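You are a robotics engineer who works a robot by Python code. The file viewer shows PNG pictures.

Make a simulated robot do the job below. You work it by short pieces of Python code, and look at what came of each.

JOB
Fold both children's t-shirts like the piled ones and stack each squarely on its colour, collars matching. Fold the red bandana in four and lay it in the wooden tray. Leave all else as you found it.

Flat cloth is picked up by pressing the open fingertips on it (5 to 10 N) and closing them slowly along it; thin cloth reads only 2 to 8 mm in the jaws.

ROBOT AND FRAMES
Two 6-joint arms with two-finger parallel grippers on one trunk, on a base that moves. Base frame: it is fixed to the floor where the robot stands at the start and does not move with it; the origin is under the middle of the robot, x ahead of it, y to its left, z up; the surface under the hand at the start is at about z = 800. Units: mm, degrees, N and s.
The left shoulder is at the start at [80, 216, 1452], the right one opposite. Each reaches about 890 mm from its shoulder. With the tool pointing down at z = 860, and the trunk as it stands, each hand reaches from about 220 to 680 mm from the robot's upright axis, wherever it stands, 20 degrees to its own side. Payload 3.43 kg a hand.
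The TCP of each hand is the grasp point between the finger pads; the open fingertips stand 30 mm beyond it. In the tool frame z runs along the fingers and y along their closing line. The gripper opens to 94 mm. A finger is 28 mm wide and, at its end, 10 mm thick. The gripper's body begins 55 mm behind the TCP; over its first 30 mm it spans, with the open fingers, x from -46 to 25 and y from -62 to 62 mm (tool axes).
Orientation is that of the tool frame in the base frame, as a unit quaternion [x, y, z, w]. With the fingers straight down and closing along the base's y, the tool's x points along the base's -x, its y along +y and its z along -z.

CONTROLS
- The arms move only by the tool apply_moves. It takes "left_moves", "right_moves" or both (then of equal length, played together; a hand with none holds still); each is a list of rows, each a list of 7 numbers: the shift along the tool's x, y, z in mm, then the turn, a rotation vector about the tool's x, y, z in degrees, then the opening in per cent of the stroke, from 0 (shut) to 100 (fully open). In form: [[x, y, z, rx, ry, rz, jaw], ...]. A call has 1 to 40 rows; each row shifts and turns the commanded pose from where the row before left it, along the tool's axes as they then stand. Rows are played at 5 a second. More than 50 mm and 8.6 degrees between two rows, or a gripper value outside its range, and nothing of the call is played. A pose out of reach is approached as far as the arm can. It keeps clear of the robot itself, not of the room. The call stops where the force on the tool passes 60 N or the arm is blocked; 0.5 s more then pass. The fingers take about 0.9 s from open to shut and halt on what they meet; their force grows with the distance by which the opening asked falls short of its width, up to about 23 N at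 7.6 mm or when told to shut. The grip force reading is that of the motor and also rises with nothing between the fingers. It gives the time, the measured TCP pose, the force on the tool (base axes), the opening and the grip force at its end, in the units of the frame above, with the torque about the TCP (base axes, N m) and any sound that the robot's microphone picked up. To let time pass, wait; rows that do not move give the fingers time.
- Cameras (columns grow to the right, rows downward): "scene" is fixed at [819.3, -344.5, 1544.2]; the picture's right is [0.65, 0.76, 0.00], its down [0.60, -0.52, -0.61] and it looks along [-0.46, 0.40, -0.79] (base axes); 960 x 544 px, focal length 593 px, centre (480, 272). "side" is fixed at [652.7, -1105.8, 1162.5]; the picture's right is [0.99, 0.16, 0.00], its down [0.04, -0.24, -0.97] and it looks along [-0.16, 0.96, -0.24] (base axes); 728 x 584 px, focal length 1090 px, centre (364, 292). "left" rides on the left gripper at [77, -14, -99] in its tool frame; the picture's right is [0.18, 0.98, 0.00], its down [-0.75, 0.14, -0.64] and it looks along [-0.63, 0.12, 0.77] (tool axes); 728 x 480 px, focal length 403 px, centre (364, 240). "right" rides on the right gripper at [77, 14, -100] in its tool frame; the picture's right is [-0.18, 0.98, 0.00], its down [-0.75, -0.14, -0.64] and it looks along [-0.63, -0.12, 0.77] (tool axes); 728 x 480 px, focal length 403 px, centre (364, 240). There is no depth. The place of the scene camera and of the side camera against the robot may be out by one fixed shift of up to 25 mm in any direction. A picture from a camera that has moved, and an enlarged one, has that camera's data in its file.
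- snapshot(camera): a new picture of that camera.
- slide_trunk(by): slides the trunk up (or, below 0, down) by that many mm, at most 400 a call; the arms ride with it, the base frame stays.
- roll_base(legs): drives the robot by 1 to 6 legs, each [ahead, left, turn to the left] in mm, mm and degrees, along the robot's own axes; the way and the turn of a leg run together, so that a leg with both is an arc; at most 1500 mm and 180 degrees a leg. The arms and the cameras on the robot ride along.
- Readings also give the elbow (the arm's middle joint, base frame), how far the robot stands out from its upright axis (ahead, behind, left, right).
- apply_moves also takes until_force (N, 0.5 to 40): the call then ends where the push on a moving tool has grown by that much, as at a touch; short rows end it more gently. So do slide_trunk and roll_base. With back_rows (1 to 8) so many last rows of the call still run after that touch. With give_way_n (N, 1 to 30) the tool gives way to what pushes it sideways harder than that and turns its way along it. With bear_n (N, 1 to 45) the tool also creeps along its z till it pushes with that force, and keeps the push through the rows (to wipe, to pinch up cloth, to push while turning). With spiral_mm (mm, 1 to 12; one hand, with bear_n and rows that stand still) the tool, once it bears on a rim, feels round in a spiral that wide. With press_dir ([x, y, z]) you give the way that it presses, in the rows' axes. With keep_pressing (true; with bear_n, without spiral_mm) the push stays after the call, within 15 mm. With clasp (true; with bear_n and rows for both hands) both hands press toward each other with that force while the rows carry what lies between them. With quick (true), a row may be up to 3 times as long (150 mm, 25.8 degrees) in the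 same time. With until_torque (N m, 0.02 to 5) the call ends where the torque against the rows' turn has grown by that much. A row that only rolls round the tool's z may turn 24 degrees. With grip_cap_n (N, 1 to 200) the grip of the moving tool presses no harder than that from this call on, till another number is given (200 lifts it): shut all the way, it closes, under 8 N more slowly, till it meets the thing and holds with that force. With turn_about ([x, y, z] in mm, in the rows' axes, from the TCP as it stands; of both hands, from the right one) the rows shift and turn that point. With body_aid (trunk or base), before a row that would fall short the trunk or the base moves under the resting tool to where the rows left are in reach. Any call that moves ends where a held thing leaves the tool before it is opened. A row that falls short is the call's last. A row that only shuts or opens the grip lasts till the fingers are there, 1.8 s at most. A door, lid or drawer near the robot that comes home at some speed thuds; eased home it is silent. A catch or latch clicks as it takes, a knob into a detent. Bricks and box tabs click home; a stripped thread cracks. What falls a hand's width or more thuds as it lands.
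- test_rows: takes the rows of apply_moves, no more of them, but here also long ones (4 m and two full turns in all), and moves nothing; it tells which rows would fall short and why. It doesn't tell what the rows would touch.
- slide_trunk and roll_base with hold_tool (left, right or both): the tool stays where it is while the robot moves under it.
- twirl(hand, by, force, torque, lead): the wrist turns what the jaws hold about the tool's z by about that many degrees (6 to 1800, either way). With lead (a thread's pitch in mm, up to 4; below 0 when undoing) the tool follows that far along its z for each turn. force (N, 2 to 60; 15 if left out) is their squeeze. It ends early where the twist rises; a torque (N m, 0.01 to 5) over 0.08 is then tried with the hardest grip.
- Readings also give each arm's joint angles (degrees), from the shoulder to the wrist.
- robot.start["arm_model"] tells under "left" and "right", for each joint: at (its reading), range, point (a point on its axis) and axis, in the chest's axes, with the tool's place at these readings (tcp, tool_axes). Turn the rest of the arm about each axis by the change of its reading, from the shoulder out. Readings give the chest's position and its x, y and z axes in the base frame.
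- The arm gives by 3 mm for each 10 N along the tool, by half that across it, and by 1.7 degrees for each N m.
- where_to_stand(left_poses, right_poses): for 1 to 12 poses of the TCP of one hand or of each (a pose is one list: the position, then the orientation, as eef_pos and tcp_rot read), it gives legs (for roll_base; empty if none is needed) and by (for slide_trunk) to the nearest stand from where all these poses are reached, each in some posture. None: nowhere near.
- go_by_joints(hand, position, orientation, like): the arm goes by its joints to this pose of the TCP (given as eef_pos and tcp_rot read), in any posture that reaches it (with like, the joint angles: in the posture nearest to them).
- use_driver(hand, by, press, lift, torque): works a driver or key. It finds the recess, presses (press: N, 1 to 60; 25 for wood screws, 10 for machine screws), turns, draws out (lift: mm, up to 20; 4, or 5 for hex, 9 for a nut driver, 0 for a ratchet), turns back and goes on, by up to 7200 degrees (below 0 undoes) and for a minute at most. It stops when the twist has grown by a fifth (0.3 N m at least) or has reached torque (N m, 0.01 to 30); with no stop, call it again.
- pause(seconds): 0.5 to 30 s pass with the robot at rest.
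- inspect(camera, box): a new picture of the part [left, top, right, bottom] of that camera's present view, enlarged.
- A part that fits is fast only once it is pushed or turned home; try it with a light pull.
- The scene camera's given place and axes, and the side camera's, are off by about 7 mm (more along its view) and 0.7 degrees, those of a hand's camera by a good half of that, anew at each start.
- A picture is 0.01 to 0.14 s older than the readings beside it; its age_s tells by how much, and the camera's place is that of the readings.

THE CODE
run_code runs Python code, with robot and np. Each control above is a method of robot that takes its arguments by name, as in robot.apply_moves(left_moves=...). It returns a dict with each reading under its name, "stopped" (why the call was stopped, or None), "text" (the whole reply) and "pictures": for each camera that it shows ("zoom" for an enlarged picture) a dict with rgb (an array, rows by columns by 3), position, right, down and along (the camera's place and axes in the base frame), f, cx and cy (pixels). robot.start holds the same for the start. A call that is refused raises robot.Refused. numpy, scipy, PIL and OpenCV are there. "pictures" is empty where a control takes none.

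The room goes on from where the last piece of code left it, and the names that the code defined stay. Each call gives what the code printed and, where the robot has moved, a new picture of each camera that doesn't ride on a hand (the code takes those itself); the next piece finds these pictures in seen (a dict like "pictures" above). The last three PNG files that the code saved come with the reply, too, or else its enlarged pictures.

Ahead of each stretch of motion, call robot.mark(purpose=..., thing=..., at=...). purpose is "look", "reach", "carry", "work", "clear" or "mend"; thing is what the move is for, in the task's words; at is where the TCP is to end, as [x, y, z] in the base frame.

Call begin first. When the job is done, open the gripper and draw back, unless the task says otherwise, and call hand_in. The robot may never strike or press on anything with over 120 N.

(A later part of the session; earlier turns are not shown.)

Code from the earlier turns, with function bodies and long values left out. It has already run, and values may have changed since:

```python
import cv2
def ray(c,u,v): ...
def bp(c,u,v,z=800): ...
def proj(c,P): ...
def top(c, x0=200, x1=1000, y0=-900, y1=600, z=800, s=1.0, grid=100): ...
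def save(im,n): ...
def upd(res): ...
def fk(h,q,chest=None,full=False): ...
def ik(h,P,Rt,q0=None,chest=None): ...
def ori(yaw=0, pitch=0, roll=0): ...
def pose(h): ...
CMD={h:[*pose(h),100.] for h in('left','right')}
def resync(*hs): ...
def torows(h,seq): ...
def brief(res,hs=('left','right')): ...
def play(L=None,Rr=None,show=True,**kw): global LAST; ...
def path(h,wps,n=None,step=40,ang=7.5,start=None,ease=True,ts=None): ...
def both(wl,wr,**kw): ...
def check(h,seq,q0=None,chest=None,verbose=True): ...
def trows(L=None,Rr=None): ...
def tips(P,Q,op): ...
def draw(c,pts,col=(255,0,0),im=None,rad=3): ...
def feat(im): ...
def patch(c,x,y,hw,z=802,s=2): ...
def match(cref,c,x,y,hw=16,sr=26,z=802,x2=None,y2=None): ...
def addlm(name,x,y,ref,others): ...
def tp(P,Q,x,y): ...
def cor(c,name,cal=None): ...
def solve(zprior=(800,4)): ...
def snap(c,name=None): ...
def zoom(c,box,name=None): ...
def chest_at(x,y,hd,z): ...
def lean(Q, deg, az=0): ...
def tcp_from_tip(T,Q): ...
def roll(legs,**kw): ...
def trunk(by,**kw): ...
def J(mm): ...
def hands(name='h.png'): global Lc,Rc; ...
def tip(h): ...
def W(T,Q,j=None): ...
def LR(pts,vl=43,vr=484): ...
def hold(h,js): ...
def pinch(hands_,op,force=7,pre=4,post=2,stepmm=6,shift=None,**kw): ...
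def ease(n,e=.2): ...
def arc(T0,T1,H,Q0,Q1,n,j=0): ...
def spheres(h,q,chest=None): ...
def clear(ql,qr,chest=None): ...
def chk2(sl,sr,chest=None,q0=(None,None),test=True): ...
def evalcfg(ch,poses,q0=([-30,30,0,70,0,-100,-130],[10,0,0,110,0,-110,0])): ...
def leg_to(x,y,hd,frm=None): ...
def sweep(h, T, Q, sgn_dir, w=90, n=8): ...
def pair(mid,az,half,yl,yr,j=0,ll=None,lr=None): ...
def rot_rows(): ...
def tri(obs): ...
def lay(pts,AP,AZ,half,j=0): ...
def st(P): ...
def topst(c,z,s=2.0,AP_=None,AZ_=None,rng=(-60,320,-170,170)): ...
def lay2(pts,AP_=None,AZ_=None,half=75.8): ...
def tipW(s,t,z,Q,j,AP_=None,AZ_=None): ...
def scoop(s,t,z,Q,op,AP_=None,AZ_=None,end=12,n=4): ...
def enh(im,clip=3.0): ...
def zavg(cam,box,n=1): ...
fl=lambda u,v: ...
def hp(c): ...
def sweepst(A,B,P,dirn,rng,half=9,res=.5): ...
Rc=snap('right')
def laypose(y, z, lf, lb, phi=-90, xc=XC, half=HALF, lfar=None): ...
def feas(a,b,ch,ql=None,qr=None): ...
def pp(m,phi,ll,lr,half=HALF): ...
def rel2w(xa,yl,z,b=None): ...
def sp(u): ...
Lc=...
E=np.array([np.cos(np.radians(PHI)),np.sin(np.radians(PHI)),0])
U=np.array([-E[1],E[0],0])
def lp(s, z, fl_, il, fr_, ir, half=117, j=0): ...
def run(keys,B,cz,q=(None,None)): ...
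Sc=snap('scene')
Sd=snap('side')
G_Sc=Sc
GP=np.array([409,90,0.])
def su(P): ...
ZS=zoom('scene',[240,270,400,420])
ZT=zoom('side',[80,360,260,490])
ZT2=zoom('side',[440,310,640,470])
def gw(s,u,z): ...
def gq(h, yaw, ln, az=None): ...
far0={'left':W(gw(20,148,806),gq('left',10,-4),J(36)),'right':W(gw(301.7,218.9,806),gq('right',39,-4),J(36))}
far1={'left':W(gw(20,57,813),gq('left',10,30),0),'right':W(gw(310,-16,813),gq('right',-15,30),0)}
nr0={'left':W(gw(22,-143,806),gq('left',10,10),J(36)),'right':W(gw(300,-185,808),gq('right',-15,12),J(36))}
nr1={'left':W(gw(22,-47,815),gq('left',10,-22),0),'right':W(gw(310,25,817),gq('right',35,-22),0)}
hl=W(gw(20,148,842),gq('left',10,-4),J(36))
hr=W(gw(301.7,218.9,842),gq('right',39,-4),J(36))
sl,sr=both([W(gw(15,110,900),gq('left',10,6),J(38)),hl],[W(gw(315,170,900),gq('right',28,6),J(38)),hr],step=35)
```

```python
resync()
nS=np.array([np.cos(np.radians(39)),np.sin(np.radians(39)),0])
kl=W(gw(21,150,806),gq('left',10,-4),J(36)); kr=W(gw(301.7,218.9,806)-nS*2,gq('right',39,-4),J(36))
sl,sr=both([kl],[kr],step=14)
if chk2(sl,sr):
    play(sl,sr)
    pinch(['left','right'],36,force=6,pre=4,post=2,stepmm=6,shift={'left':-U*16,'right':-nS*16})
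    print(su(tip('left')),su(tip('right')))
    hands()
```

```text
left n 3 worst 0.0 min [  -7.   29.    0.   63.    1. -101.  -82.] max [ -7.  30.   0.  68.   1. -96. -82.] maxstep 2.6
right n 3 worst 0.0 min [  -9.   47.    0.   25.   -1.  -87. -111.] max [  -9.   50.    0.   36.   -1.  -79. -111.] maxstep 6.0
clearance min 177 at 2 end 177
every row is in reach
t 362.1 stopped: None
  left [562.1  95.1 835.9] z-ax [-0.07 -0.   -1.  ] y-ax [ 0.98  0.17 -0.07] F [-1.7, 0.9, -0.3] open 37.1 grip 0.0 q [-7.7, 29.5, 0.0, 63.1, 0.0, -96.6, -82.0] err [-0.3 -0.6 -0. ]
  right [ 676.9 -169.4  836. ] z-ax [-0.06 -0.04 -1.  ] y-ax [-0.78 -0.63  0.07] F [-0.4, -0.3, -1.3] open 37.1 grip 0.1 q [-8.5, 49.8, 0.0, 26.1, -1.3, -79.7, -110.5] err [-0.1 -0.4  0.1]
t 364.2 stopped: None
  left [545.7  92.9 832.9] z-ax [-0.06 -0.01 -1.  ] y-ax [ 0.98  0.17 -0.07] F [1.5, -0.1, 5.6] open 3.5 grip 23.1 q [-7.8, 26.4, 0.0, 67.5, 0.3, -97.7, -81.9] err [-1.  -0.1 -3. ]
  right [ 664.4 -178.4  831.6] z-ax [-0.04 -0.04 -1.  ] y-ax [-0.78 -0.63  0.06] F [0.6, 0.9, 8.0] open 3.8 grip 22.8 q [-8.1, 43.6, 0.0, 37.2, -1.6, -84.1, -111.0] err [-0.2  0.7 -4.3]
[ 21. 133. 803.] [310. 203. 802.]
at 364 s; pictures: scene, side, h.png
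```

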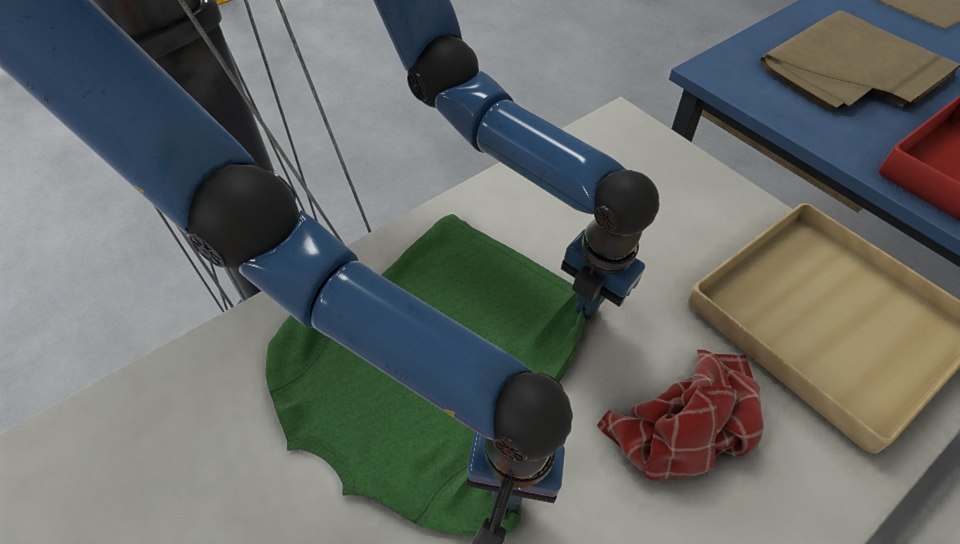

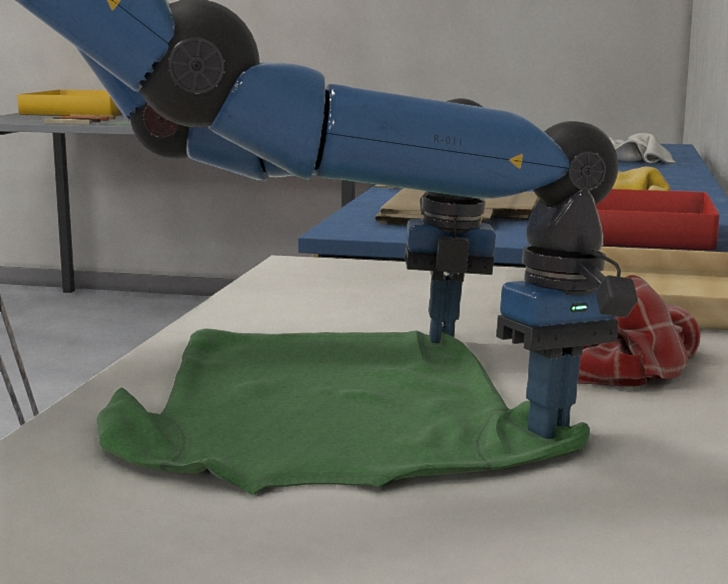

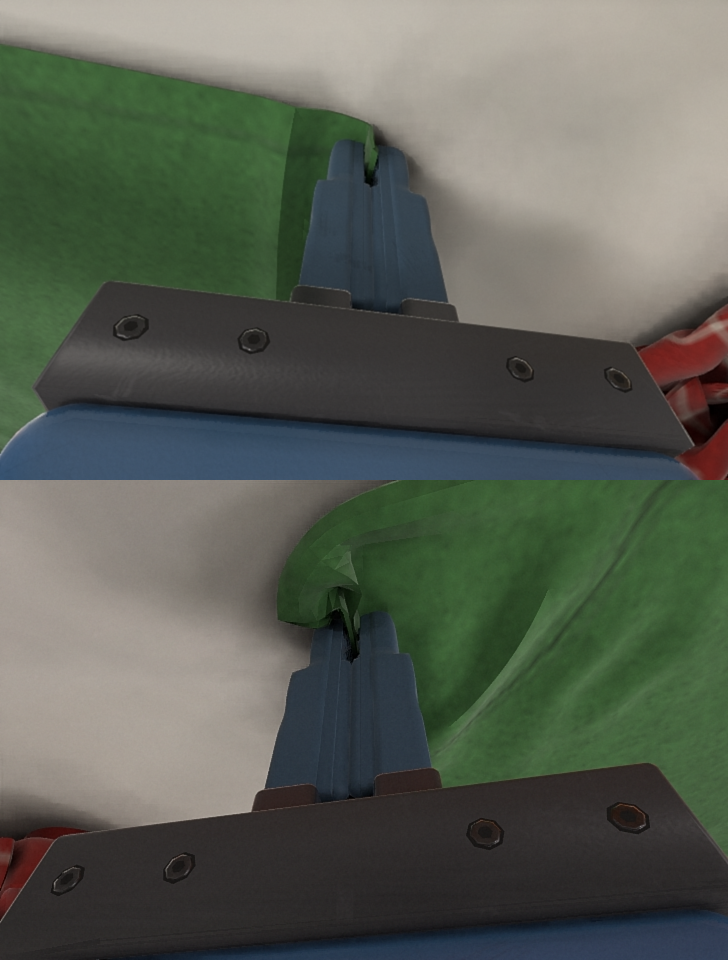

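```python
Sc=snap('scene')
def topg(c,z=804,s=1.6,rng=(-40,480,-280,280)):
    # up = +u (far side), left = hem
    S_,U_=np.meshgrid(np.arange(rng[0],rng[1],1/s),np.arange(rng[3],rng[2],-1/s))
    P=GP+S_[...,None]*E+U_[...,None]*U+[0,0,z]; uv=proj(c,P).astype(np.float32)
    w=(P-np.array(c['position']))@np.array(c['along']); uv[w<=0]=-10
    im=cv2.remap(np.ascontiguousarray(c['rgb']),uv[...,0],uv[...,1],cv2.INTER_CUBIC); ov=im.copy()
    for k in range(int(np.ceil(rng[0]/50))*50,rng[1],50):
        x=int((k-rng[0])*s); cv2.line(ov,(x,0),(x,im.shape[0]),(0,255,255),1)
    for k in range(int(np.ceil(rng[2]/50))*50,rng[3],50):
        y=int((rng[3]-k)*s); cv2.line(ov,(0,y),(im.shape[1],y),(0,255,255),1)
    im=cv2.addWeighted(ov,.3,im,.7,0)
    for k in range(int(np.ceil(rng[0]/50))*50,rng[1],50): cv2.putText(im,str(k),(int((k-rng[0])*s)+2,12),0,.4,(255,255,0),1)
    for k in range(int(np.ceil(rng[2]/50))*50,rng[3],50): cv2.putText(im,str(k),(2,int((rng[3]-k)*s)-2),0,.4,(255,255,0),1)
    return im
save(np.hstack([topg(G_Sc,s=1.3),topg(Sc,s=1.3)]),'t.png')
```

```text
at 364 s; pictures: t.png
```

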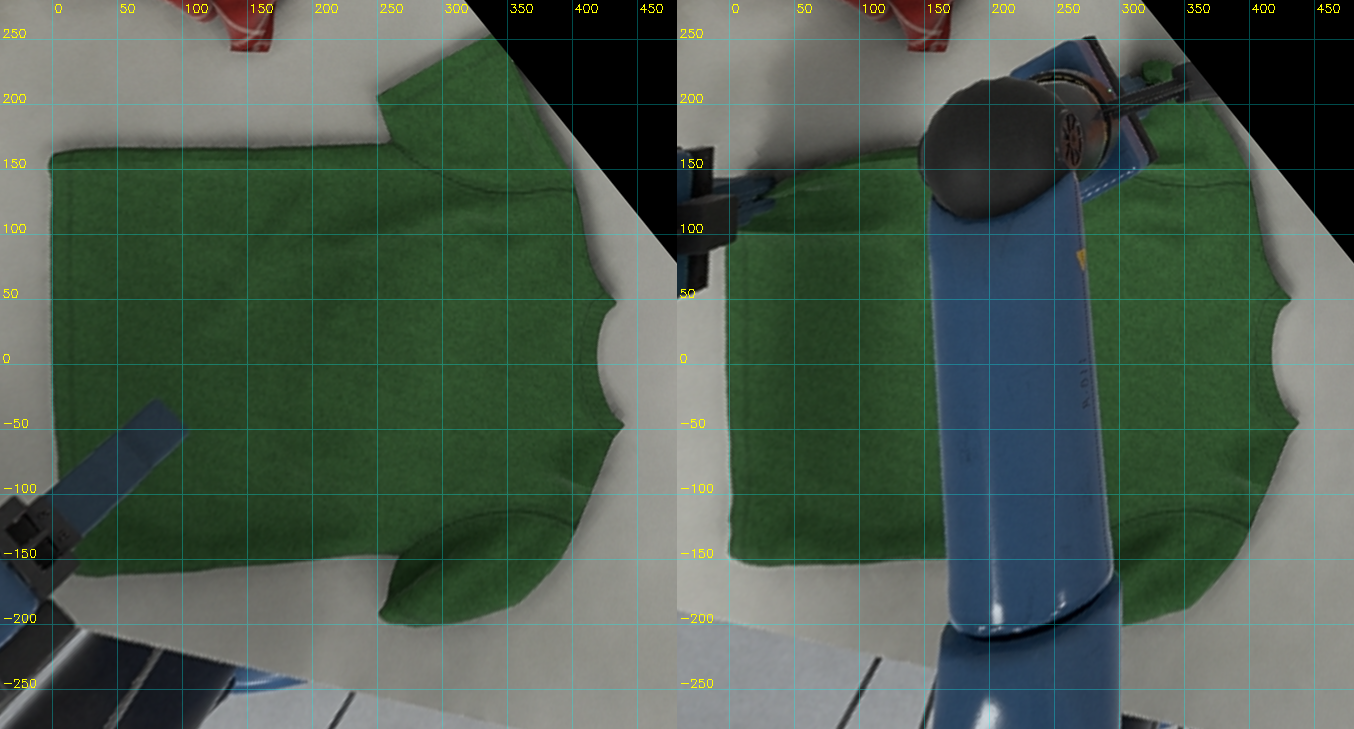

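```python
TL=CMD['left'][0]+30*CMD['left'][1].apply([0,0,1]); TR=CMD['right'][0]+30*CMD['right'][1].apply([0,0,1]); print(su(TL),su(TR))
n=18
sl=arc(TL,gw(21,62,812),36,CMD['left'][1],gq('left',10,30),n); sr=arc(TR,gw(310,-8,813),82,CMD['right'][1],gq('right',-12,30),n)
if chk2(sl,sr):
    robot.mark(purpose='work',thing='green t-shirt, fold the far side in',at=[float(x) for x in sr[-1][0]])
    play(sl,sr); hands()
```

```text
[ 21. 133. 799.] [310. 203. 798.]
left n 18 worst 0.0 min [-13.  -7.   0.  67.  -7. -98. -82.] max [ -8.  26.   0. 107.   0. -71. -76.] maxstep 4.7
right n 18 worst 0.0 min [ -25.  -13.    0.   38.  -22. -103. -111.] max [ -8.  43.   0. 117.  -2. -79. -43.] maxstep 10.5
clearance min 148 at 17 end 148
every row is in reach
t 368.3 stopped: None
  left [459.1  77.1 839.1] z-ax [ 0.49  0.09 -0.87] y-ax [0.86 0.15 0.49] F [0.9, -0.9, 0.4] open 3.2 grip 22.5 q [-13.1, -6.7, 0.0, 107.2, -7.0, -71.8, -76.1] err [ 0.2 -0.4  1.1]
  right [ 439.5 -215.4  840.3] z-ax [ 0.48 -0.1  -0.87] y-ax [-0.85  0.18 -0.49] F [-0.5, 0.8, -0.8] open 3.8 grip 23.0 q [-25.0, -13.6, 0.0, 113.8, -21.4, -79.8, -43.6] err [-0.8 -1.8  1.3]
at 368 s; pictures: scene, side, h.png
```

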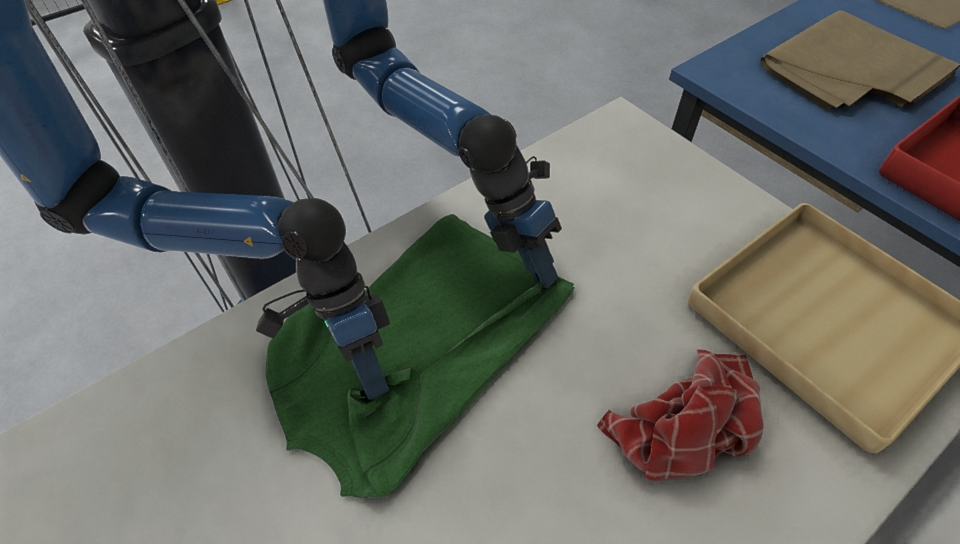

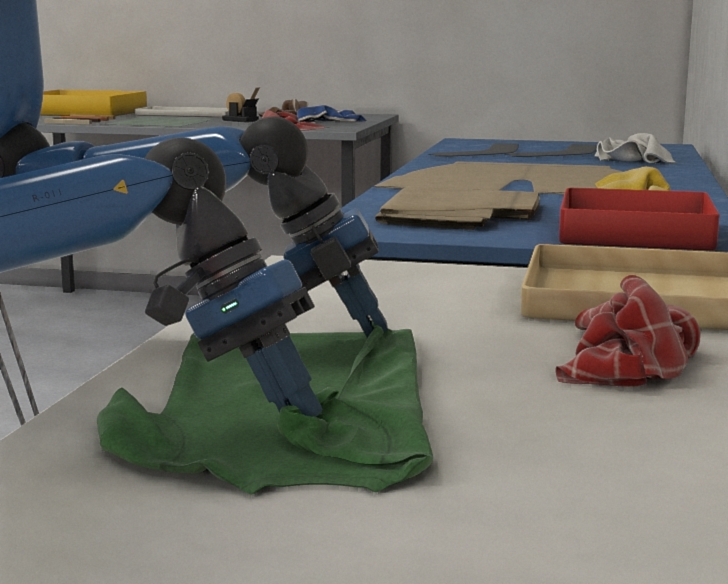

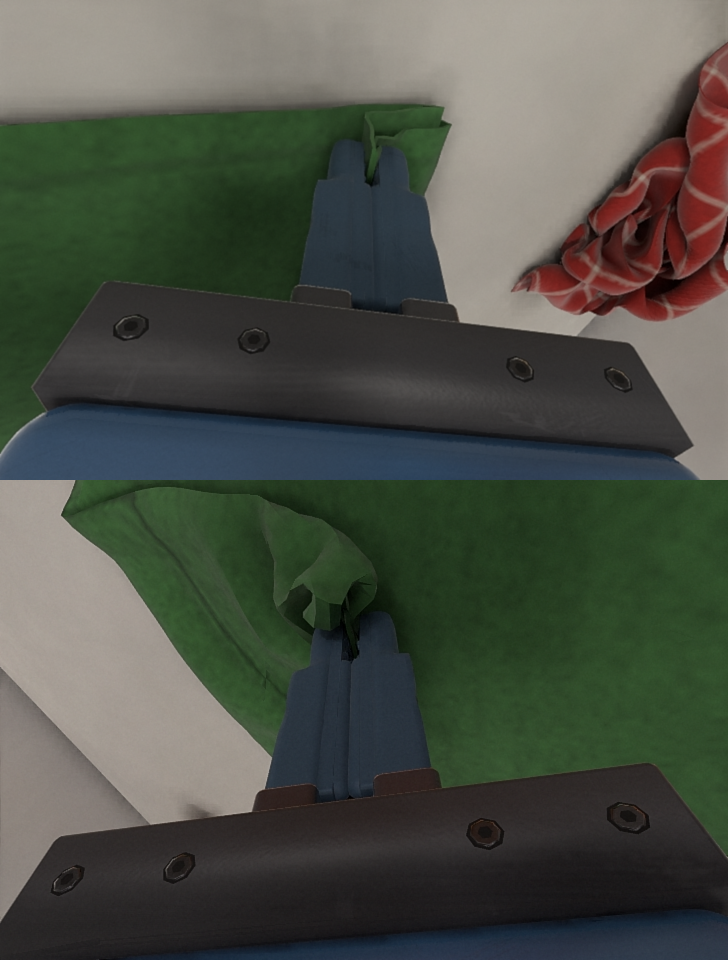

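```python
Sc=snap('scene'); save(enh(topg(Sc,z=808,s=2.0,rng=(-40,480,-220,160))),'t.png')
Sd=snap('side')
for n,a,b in [('foldHem',(574,284),(411,332)),('foldTop',(391,494),(430,462))]:
    X,r=tri([(Sc,a),(Sd,b)]); print(n,X,r,su(X))
print(su(bp(Lc,445,107,806)),su(bp(Lc,450,124,812)),su(bp(Rc,62,35,810)),su(bp(Rc,170,160,808)))
```

```text
foldHem [503.7 109.2 805.8] [2.9 2.9] [ -2.  97. 806.]
foldTop [ 571.  -282.5  808. ] [1.7 1.7] [395.  95. 808.]
[  1. 100. 806.] [  5.  99. 812.] [414. 110. 810.] [345. 108. 808.]
at 368 s; pictures: t.png
```

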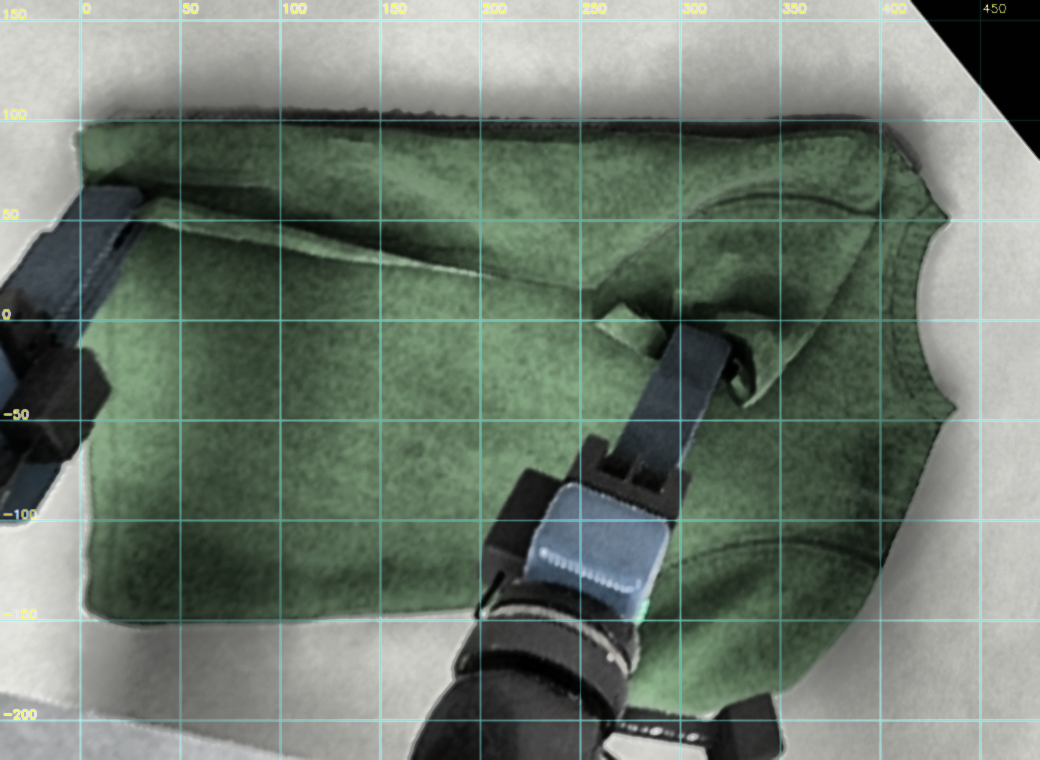

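```python
resync()
dS=-np.array([np.cos(np.radians(-12)),np.sin(np.radians(-12)),0])
T0=gw(311,-21,813)
wl=[W(gw(21,56,812),gq('left',10,28),0),W(gw(21,44,816),gq('left',10,18),J(22)),W(gw(21,8,813),gq('left',10,5),J(24)),W(gw(21,-8,830),gq('left',10,6),J(28)),W(gw(15,-110,885),gq('left',10,14),J(36))]
wr=[W(T0,gq('right',-12,28),0),W(T0+dS*12+[0,0,4],gq('right',-12,18),J(22)),W(T0+dS*48+[0,0,1],gq('right',-12,5),J(24)),W(T0+dS*62+[0,0,20],gq('right',-12,6),J(28)),W(gw(335,-165,895),gq('right',-5,16),J(40))]
ts=[.16,.36,.6,.72,1]
sl=path('left',wl,n=20,ts=ts); sr=path('right',wr,n=20,ts=ts)
fix=lambda s:[(p,q,(0 if j<J(6) else max(j,J(14)))) for p,q,j in s]
sl,sr=fix(sl),fix(sr)
if chk2(sl,sr):
    robot.mark(purpose='work',thing='green t-shirt, smooth the far flap and let go',at=[float(x) for x in sr[-1][0]])
    play(sl,sr); hands()
    Sc=snap('scene'); save(enh(topg(Sc,z=808,s=2.0,rng=(-40,480,-220,160))),'t.png')
```

```text
left n 20 worst 0.0 min [ -19.  -22.    0.  105.   -7. -103.  -78.] max [-11.   0.   0. 137.  -1. -72. -73.] maxstep 5.4
right n 20 worst 0.0 min [ -25.  -32.    0.  114.  -21. -105.  -53.] max [-19.  -9.   0. 144.  -3. -80. -43.] maxstep 5.2
clearance min 151 at 0 end 205
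every row is in reach
t 372.8 stopped: None
  left [295.9  54.9 913.5] z-ax [ 0.24  0.04 -0.97] y-ax [0.95 0.17 0.25] F [0.2, 0.7, 1.0] open 34.6 grip 0.0 q [-18.7, -21.9, 0.0, 137.2, -4.7, -101.8, -72.4] err [-0.2  0.  -0.6]
  right [ 296.7 -267.2  923.8] z-ax [ 0.28 -0.02 -0.96] y-ax [-0.96  0.09 -0.28] F [-0.9, 0.1, -1.3] open 40.3 grip 0.2 q [-25.3, -31.9, 0.0, 144.5, -10.4, -99.8, -52.8] err [ 0.3  0.6 -0. ]
at 373 s; pictures: scene, side, h.png, t.png
```

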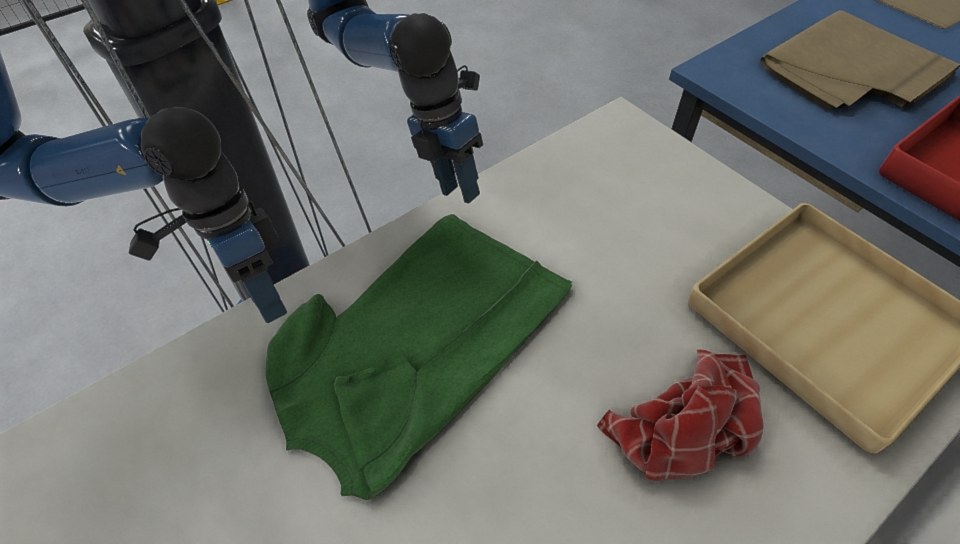

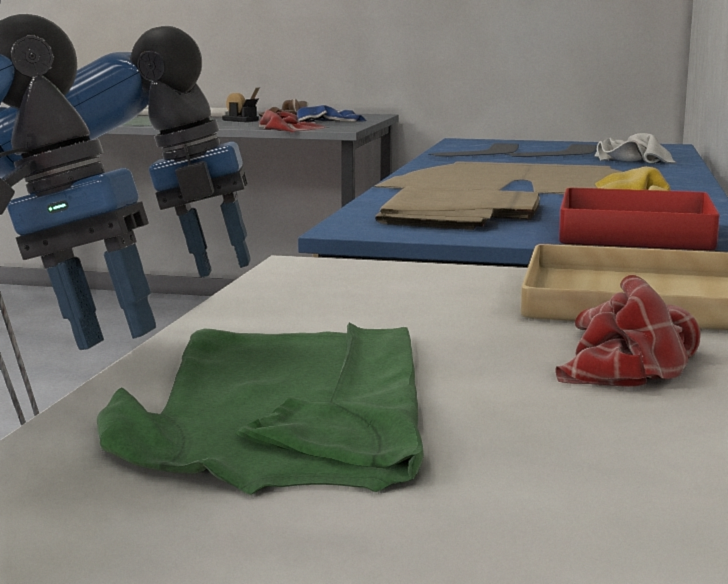

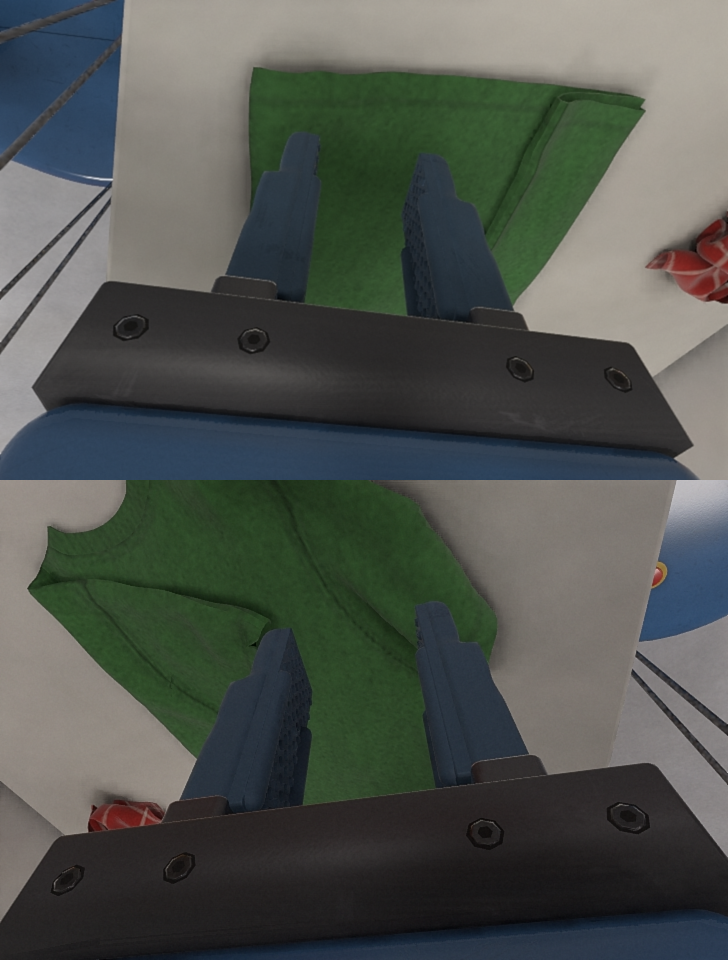

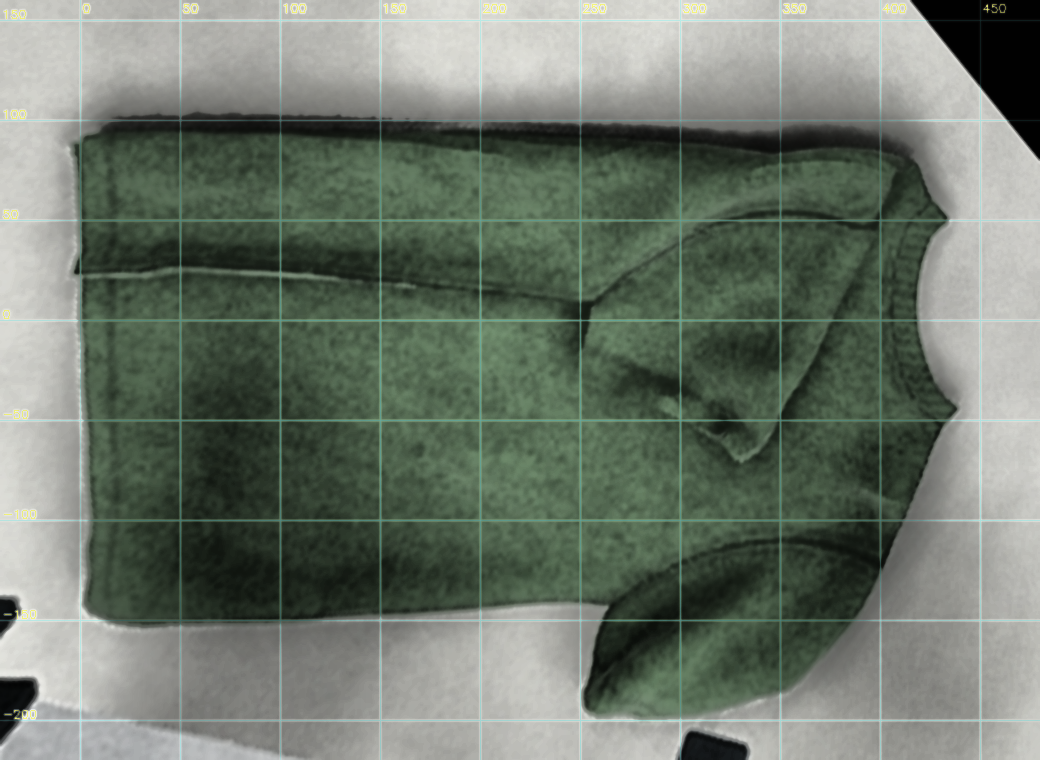

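```python
ZR=zoom('right',[330,0,560,230]); save(enh(ZR['rgb']),'a.png')
ZS=zoom('scene',[250,280,370,400]); ZT=zoom('side',[85,375,205,485]); Sd=snap('side')
im=enh(ZS['rgb']).copy(); im2=enh(ZT['rgb']).copy()
save(im,'b.png'); save(im2,'c.png')
```

```text
at 373 s; pictures: a.png, b.png, c.png
```

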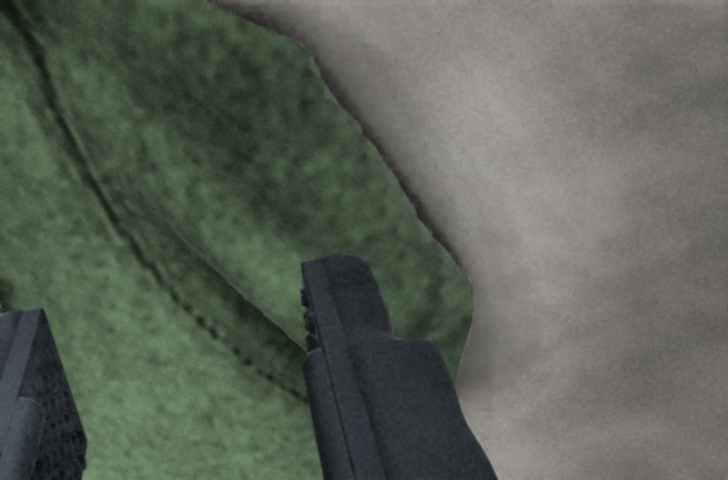

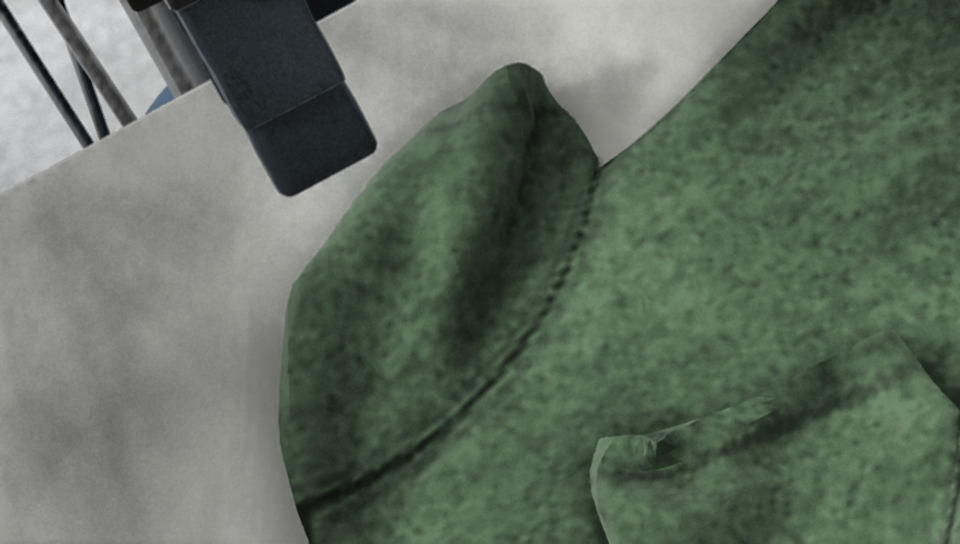

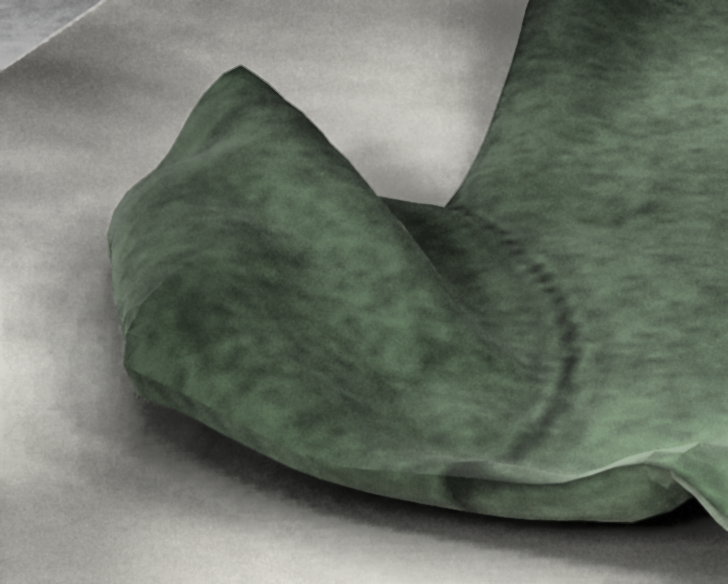

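```python
print('corner',su(bp(ZR,472,285,806)),'edge',[su(bp(ZR,u,v,806)) for u,v in ((440,238),(400,185),(360,125),(305,48))])
X,r=tri([(ZR,(305,48)),(ZS,(290,288))]); print(su(X),r)
X,r=tri([(ZS,(520,64)),(ZT,(240,66))]); print('apex',su(X),r)
X,r=tri([(Lc,(253,68)),(Sc,(452,214))]); print('hem corner',su(X),r, su(bp(Lc,253,68,808)),su(bp(Lc,249,150,806)))
print('far fold',su(bp(Lc,644,97,806)),su(bp(Lc,600,180,808)),su(bp(Rc,28,108,810)),'neckF',su(bp(Rc,49,46,804)))
def dirsu(s,u): v=E*s+U*u; return v/np.linalg.norm(v)
```

```text
corner [ 288. -199.  806.] edge [array([ 303., -195.,  806.]), array([ 319., -190.,  806.]), array([ 335., -185.,  806.]), array([ 355., -179.,  806.])]
[ 356. -181.  812.] [0.3 0.3]
apex [ 258. -182.  825.] [0.7 0.7]
hem corner [   6. -144.  810.] [1.4 1.4] [   7. -145.  808.] [  51. -146.  806.]
far fold [  1.  96. 806.] [ 62. 102. 808.] [410. 101. 810.] neckF [431.  43. 804.]
at 373 s; pictures: none, as the robot has not moved
```

```python
resync()
nN=dirsu(0.295,-0.955); eN=gw(306,-193.5,806)
kl=W(gw(25,-131,806),gq('left',10,5),J(36)); kr=W(eN-nN*11,gq('right',27,6),J(28))
ml=W(gw(24,-130,838),gq('left',10,7),J(36)); mr=W(eN-nN*9+[0,0,40],gq('right',25,9),J(30))
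sl=path('left',[ml,kl],n=9,ts=[.55,1]); sr=path('right',[mr,kr],n=9,ts=[.55,1])
ok=chk2(sl,sr)
# end of the fold
for ln in (12,18,24):
    print(ln,[np.round(x) for x in feas(W(gw(25,-36,812),gq('left',10,-ln),0),W(gw(321,54,818),gq('right',-45,-ln),0),None)])
if ok:
    robot.mark(purpose='reach',thing='green t-shirt, near hem corner and near sleeve',at=[float(x) for x in kr[0]])
    play(sl,sr)
    pinch(['left','right'],30,force=6,pre=4,post=2,stepmm=6,shift={'left':U*16,'right':-nN*11}) if False else None
    hands()
```

```text
left n 9 worst 0.0 min [ -20.  -22.    0.  124.   -5. -102.  -72.] max [-19. -21.   0. 137.  -2. -98. -70.] maxstep 2.1
right n 9 worst 0.0 min [-28. -33.   0. 129. -10. -99. -83.] max [-25. -30.   0. 144.  -1. -93. -54.] maxstep 7.4
clearance min 186 at 8 end 186
every row is in reach
12 [np.float64(2.0), np.float64(0.0), np.float64(214.0), array([ -11.,    4.,    0.,  100.,    3., -115.,  -78.]), array([  -3.,   14.,    0.,   88.,   11., -108.,  -30.])]
18 [np.float64(17.0), np.float64(0.0), np.float64(221.0), array([ -11.,    6.,    0.,   95.,    4., -115.,  -78.]), array([  -0.,   16.,    0.,   83.,   16., -110.,  -31.])]
24 [np.float64(31.0), np.float64(0.0), np.float64(229.0), array([ -10.,    8.,    0.,   89.,    5., -115.,  -78.]), array([   2.,   19.,    0.,   79.,   20., -111.,  -32.])]
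t 374.9 stopped: None
  left [281.4  41.5 835.7] z-ax [ 0.09  0.02 -1.  ] y-ax [0.98 0.18 0.09] F [-0.2, -0.1, 0.7] open 34.6 grip 0.1 q [-20.1, -21.4, 0.0, 123.6, -1.9, -97.3, -69.8] err [-0.4 -0.7 -0.2]
  right [ 277.8 -241.4  835.6] z-ax [ 0.1   0.04 -0.99] y-ax [-0.89 -0.45 -0.11] F [-0.3, -0.7, 0.7] open 29.4 grip 0.0 q [-25.0, -30.1, 0.0, 128.8, -1.0, -92.7, -82.5] err [-0.8 -0.  -0.2]
at 375 s; pictures: scene, side, h.png
```

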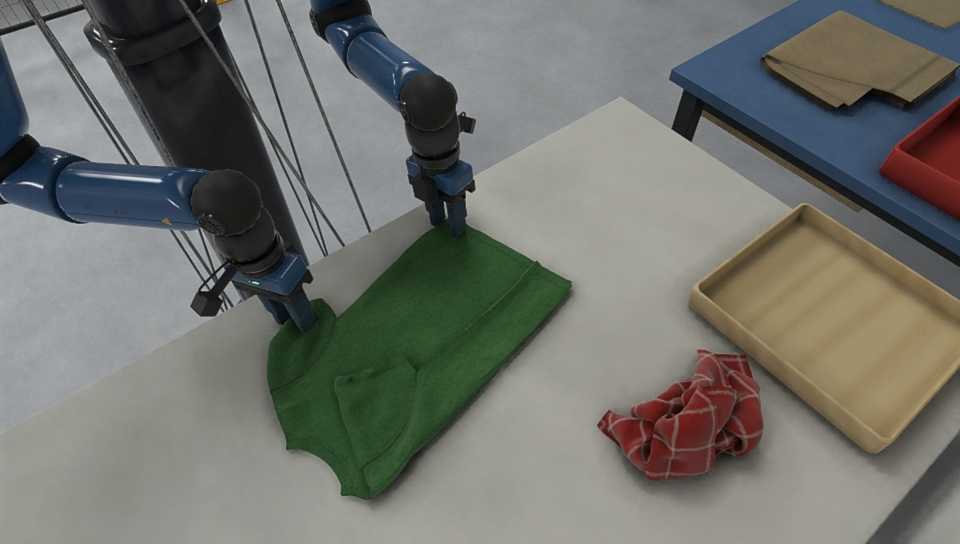

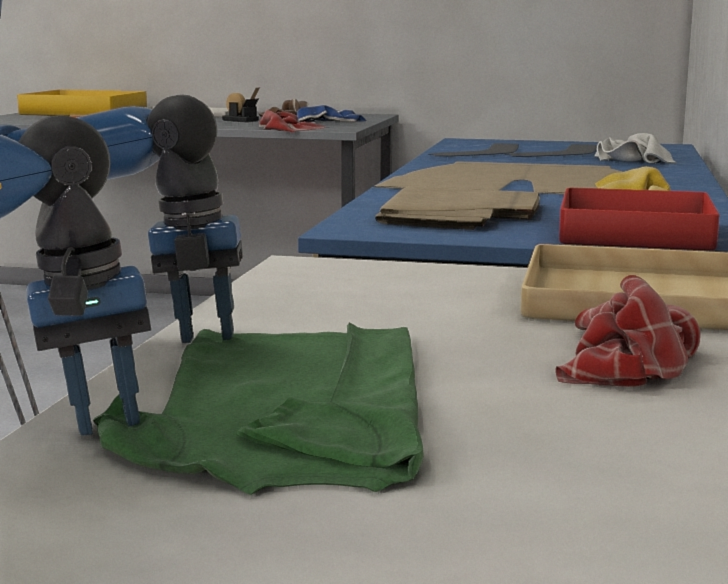

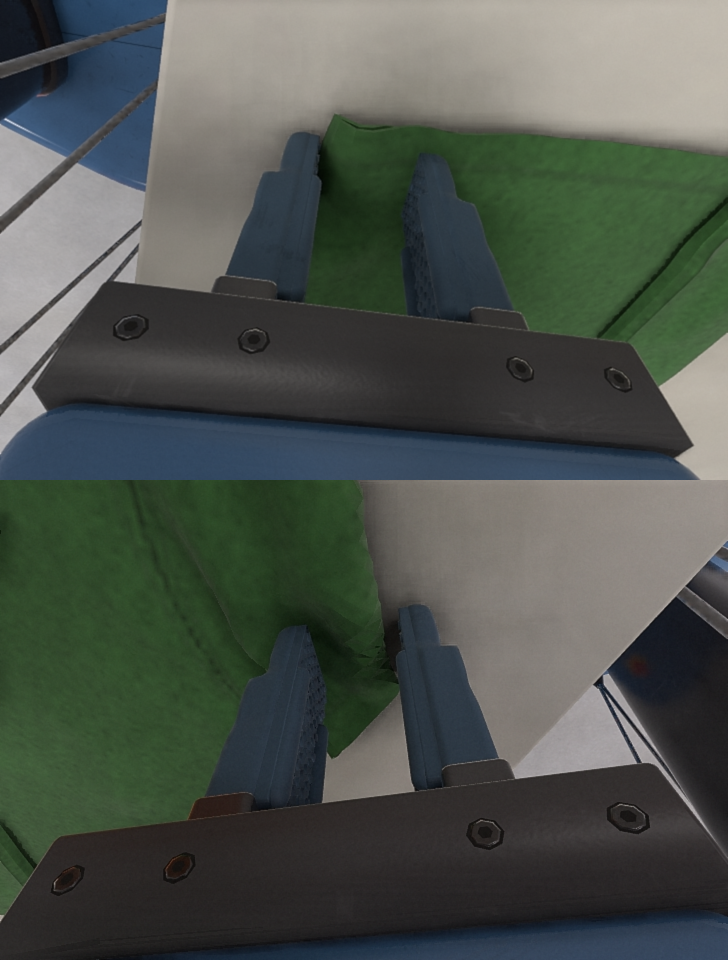

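```python
def pinch2(ops,force=6,pre=4,post=2,n=3,shift=None):
    seq={}
    for h,op in ops.items():
        ws=[op]*pre+list(np.linspace(op,16,n+1)[1:])+[0]*(1+post)
        sh=np.zeros(3) if not shift or h not in shift else np.array(shift[h])
        seq[h]=[(CMD[h][0]+sh*(1-w/op),CMD[h][1],J(w)) for w in ws]
    res=play(seq.get('left'),seq.get('right'),bear_n=force)
    for h in ops: CMD[h][0]=CMD[h][0]+CMD[h][1].apply([0,0,0.6*force])
    return res
pinch2({'left':35,'right':29},shift={'left':U*18,'right':-nN*13})
print(su(tip('left')),su(tip('right')))
hands(); Sc=snap('scene'); save(enh(topg(Sc,z=808,s=2.0,rng=(-40,480,-220,160))),'t.png')
```

```text
t 377.2 stopped: None
  left [298.4  45.1 832.9] z-ax [ 0.09  0.02 -1.  ] y-ax [0.98 0.18 0.09] F [-0.5, 0.1, 5.1] open 3.8 grip 23.1 q [-18.3, -18.7, 0.0, 121.1, -1.6, -97.4, -71.5] err [-1.1 -0.2 -3. ]
  right [ 289.5 -234.9  833.2] z-ax [ 0.09  0.04 -1.  ] y-ax [-0.88 -0.46 -0.1 ] F [-2.6, -0.8, 4.4] open 2.6 grip 22.9 q [-24.4, -27.5, 0.0, 126.9, -0.9, -93.8, -83.2] err [-0.6  0.5 -2.6]
[  25. -114.  803.] [ 298. -171.  803.]
at 377 s; pictures: scene, side, h.png, t.png
```

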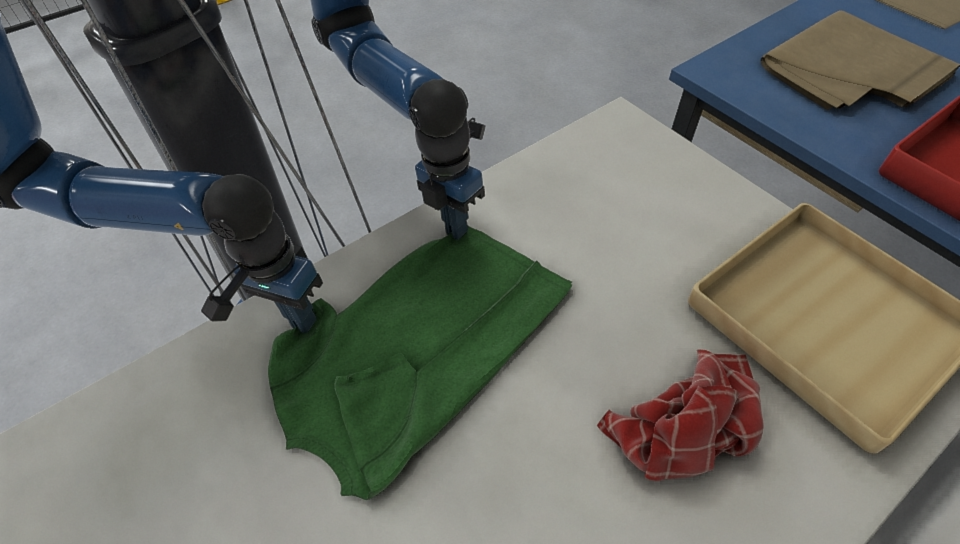

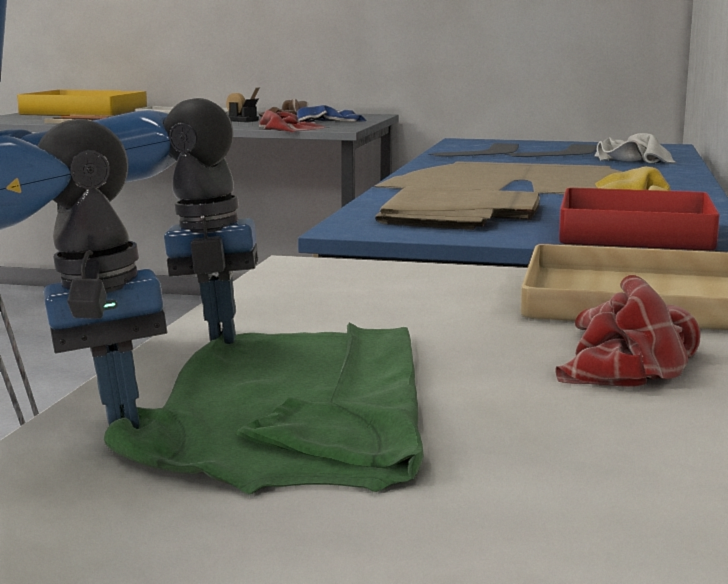

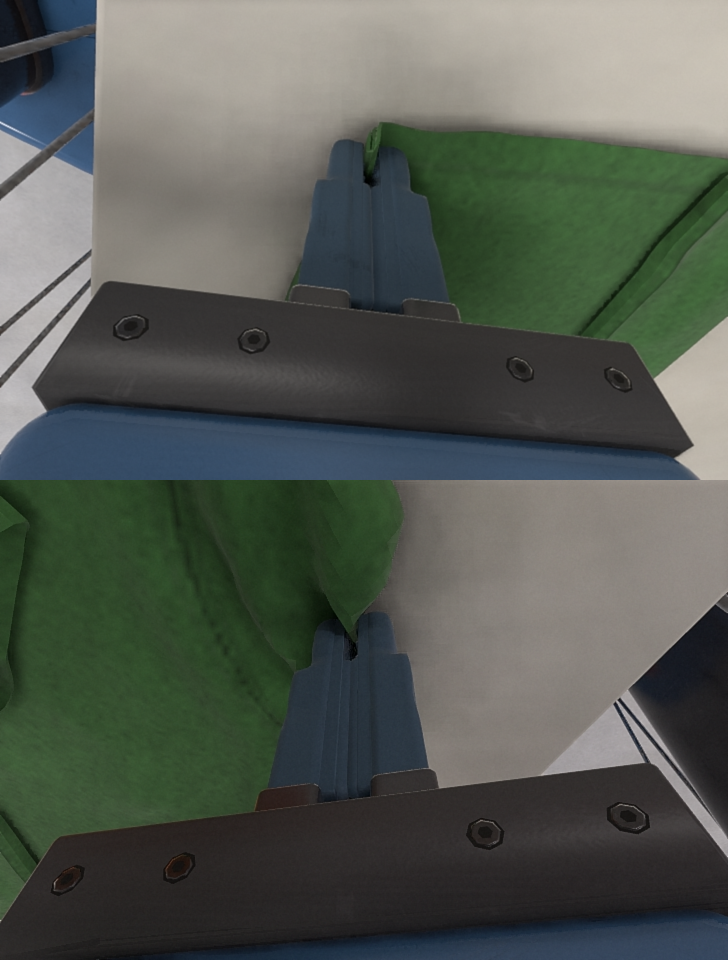

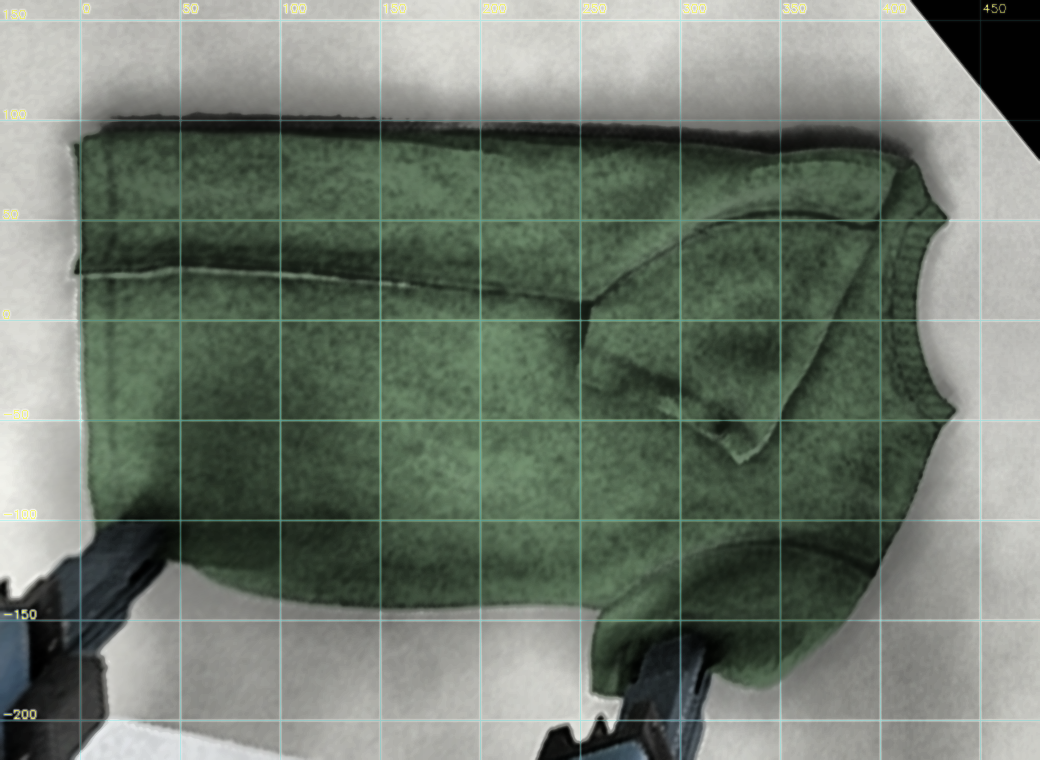

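```python
TL=CMD['left'][0]+30*CMD['left'][1].apply([0,0,1]); TR=CMD['right'][0]+30*CMD['right'][1].apply([0,0,1]); print(su(TL),su(TR))
n=20
sl=arc(TL,gw(24,-40,812),38,CMD['left'][1],gq('left',10,-10),n); sr=arc(TR,gw(326,50,820),100,CMD['right'][1],gq('right',-42,-20),n)
if chk2(sl,sr):
    robot.mark(purpose='work',thing='green t-shirt, fold the near side in',at=[float(x) for x in sr[-1][0]])
    play(sl,sr); hands(); Sc=snap('scene'); save(enh(topg(Sc,z=808,s=2.0,rng=(-40,480,-220,160))),'t.png')
```

```text
[  25. -114.  799.] [ 298. -171.  800.]
left n 20 worst 2.7 min [ -18.  -19.    0.  102.   -2. -115.  -77.] max [-11.   2.   0. 122.   2. -97. -72.] maxstep 2.5
right n 20 worst 41.2 min [ -24.  -27.    0.   82.   -1. -115.  -83.] max [  1.  17.   0. 131.  17. -94. -35.] maxstep 6.3
clearance min 182 at 0 end 233
left hand would fall short: row 12 (row 12: joint 5 at its end (1 is at the shoulder); short by 5.0 mm and 1.0 degrees; another posture of the arm reaches the last pose; with body_aid the robot looks for a place from which the rows are in reach)
right hand would fall short: row 7, 8, 9, 10, 11, 12 (row 7: joint 5 at its end (1 is at the shoulder); short by 23.0 mm and 5.0 degrees; another posture of the arm reaches the last pose; with body_aid the robot looks for a place from which the rows are in reach)
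at 377 s; pictures: scene, side
```

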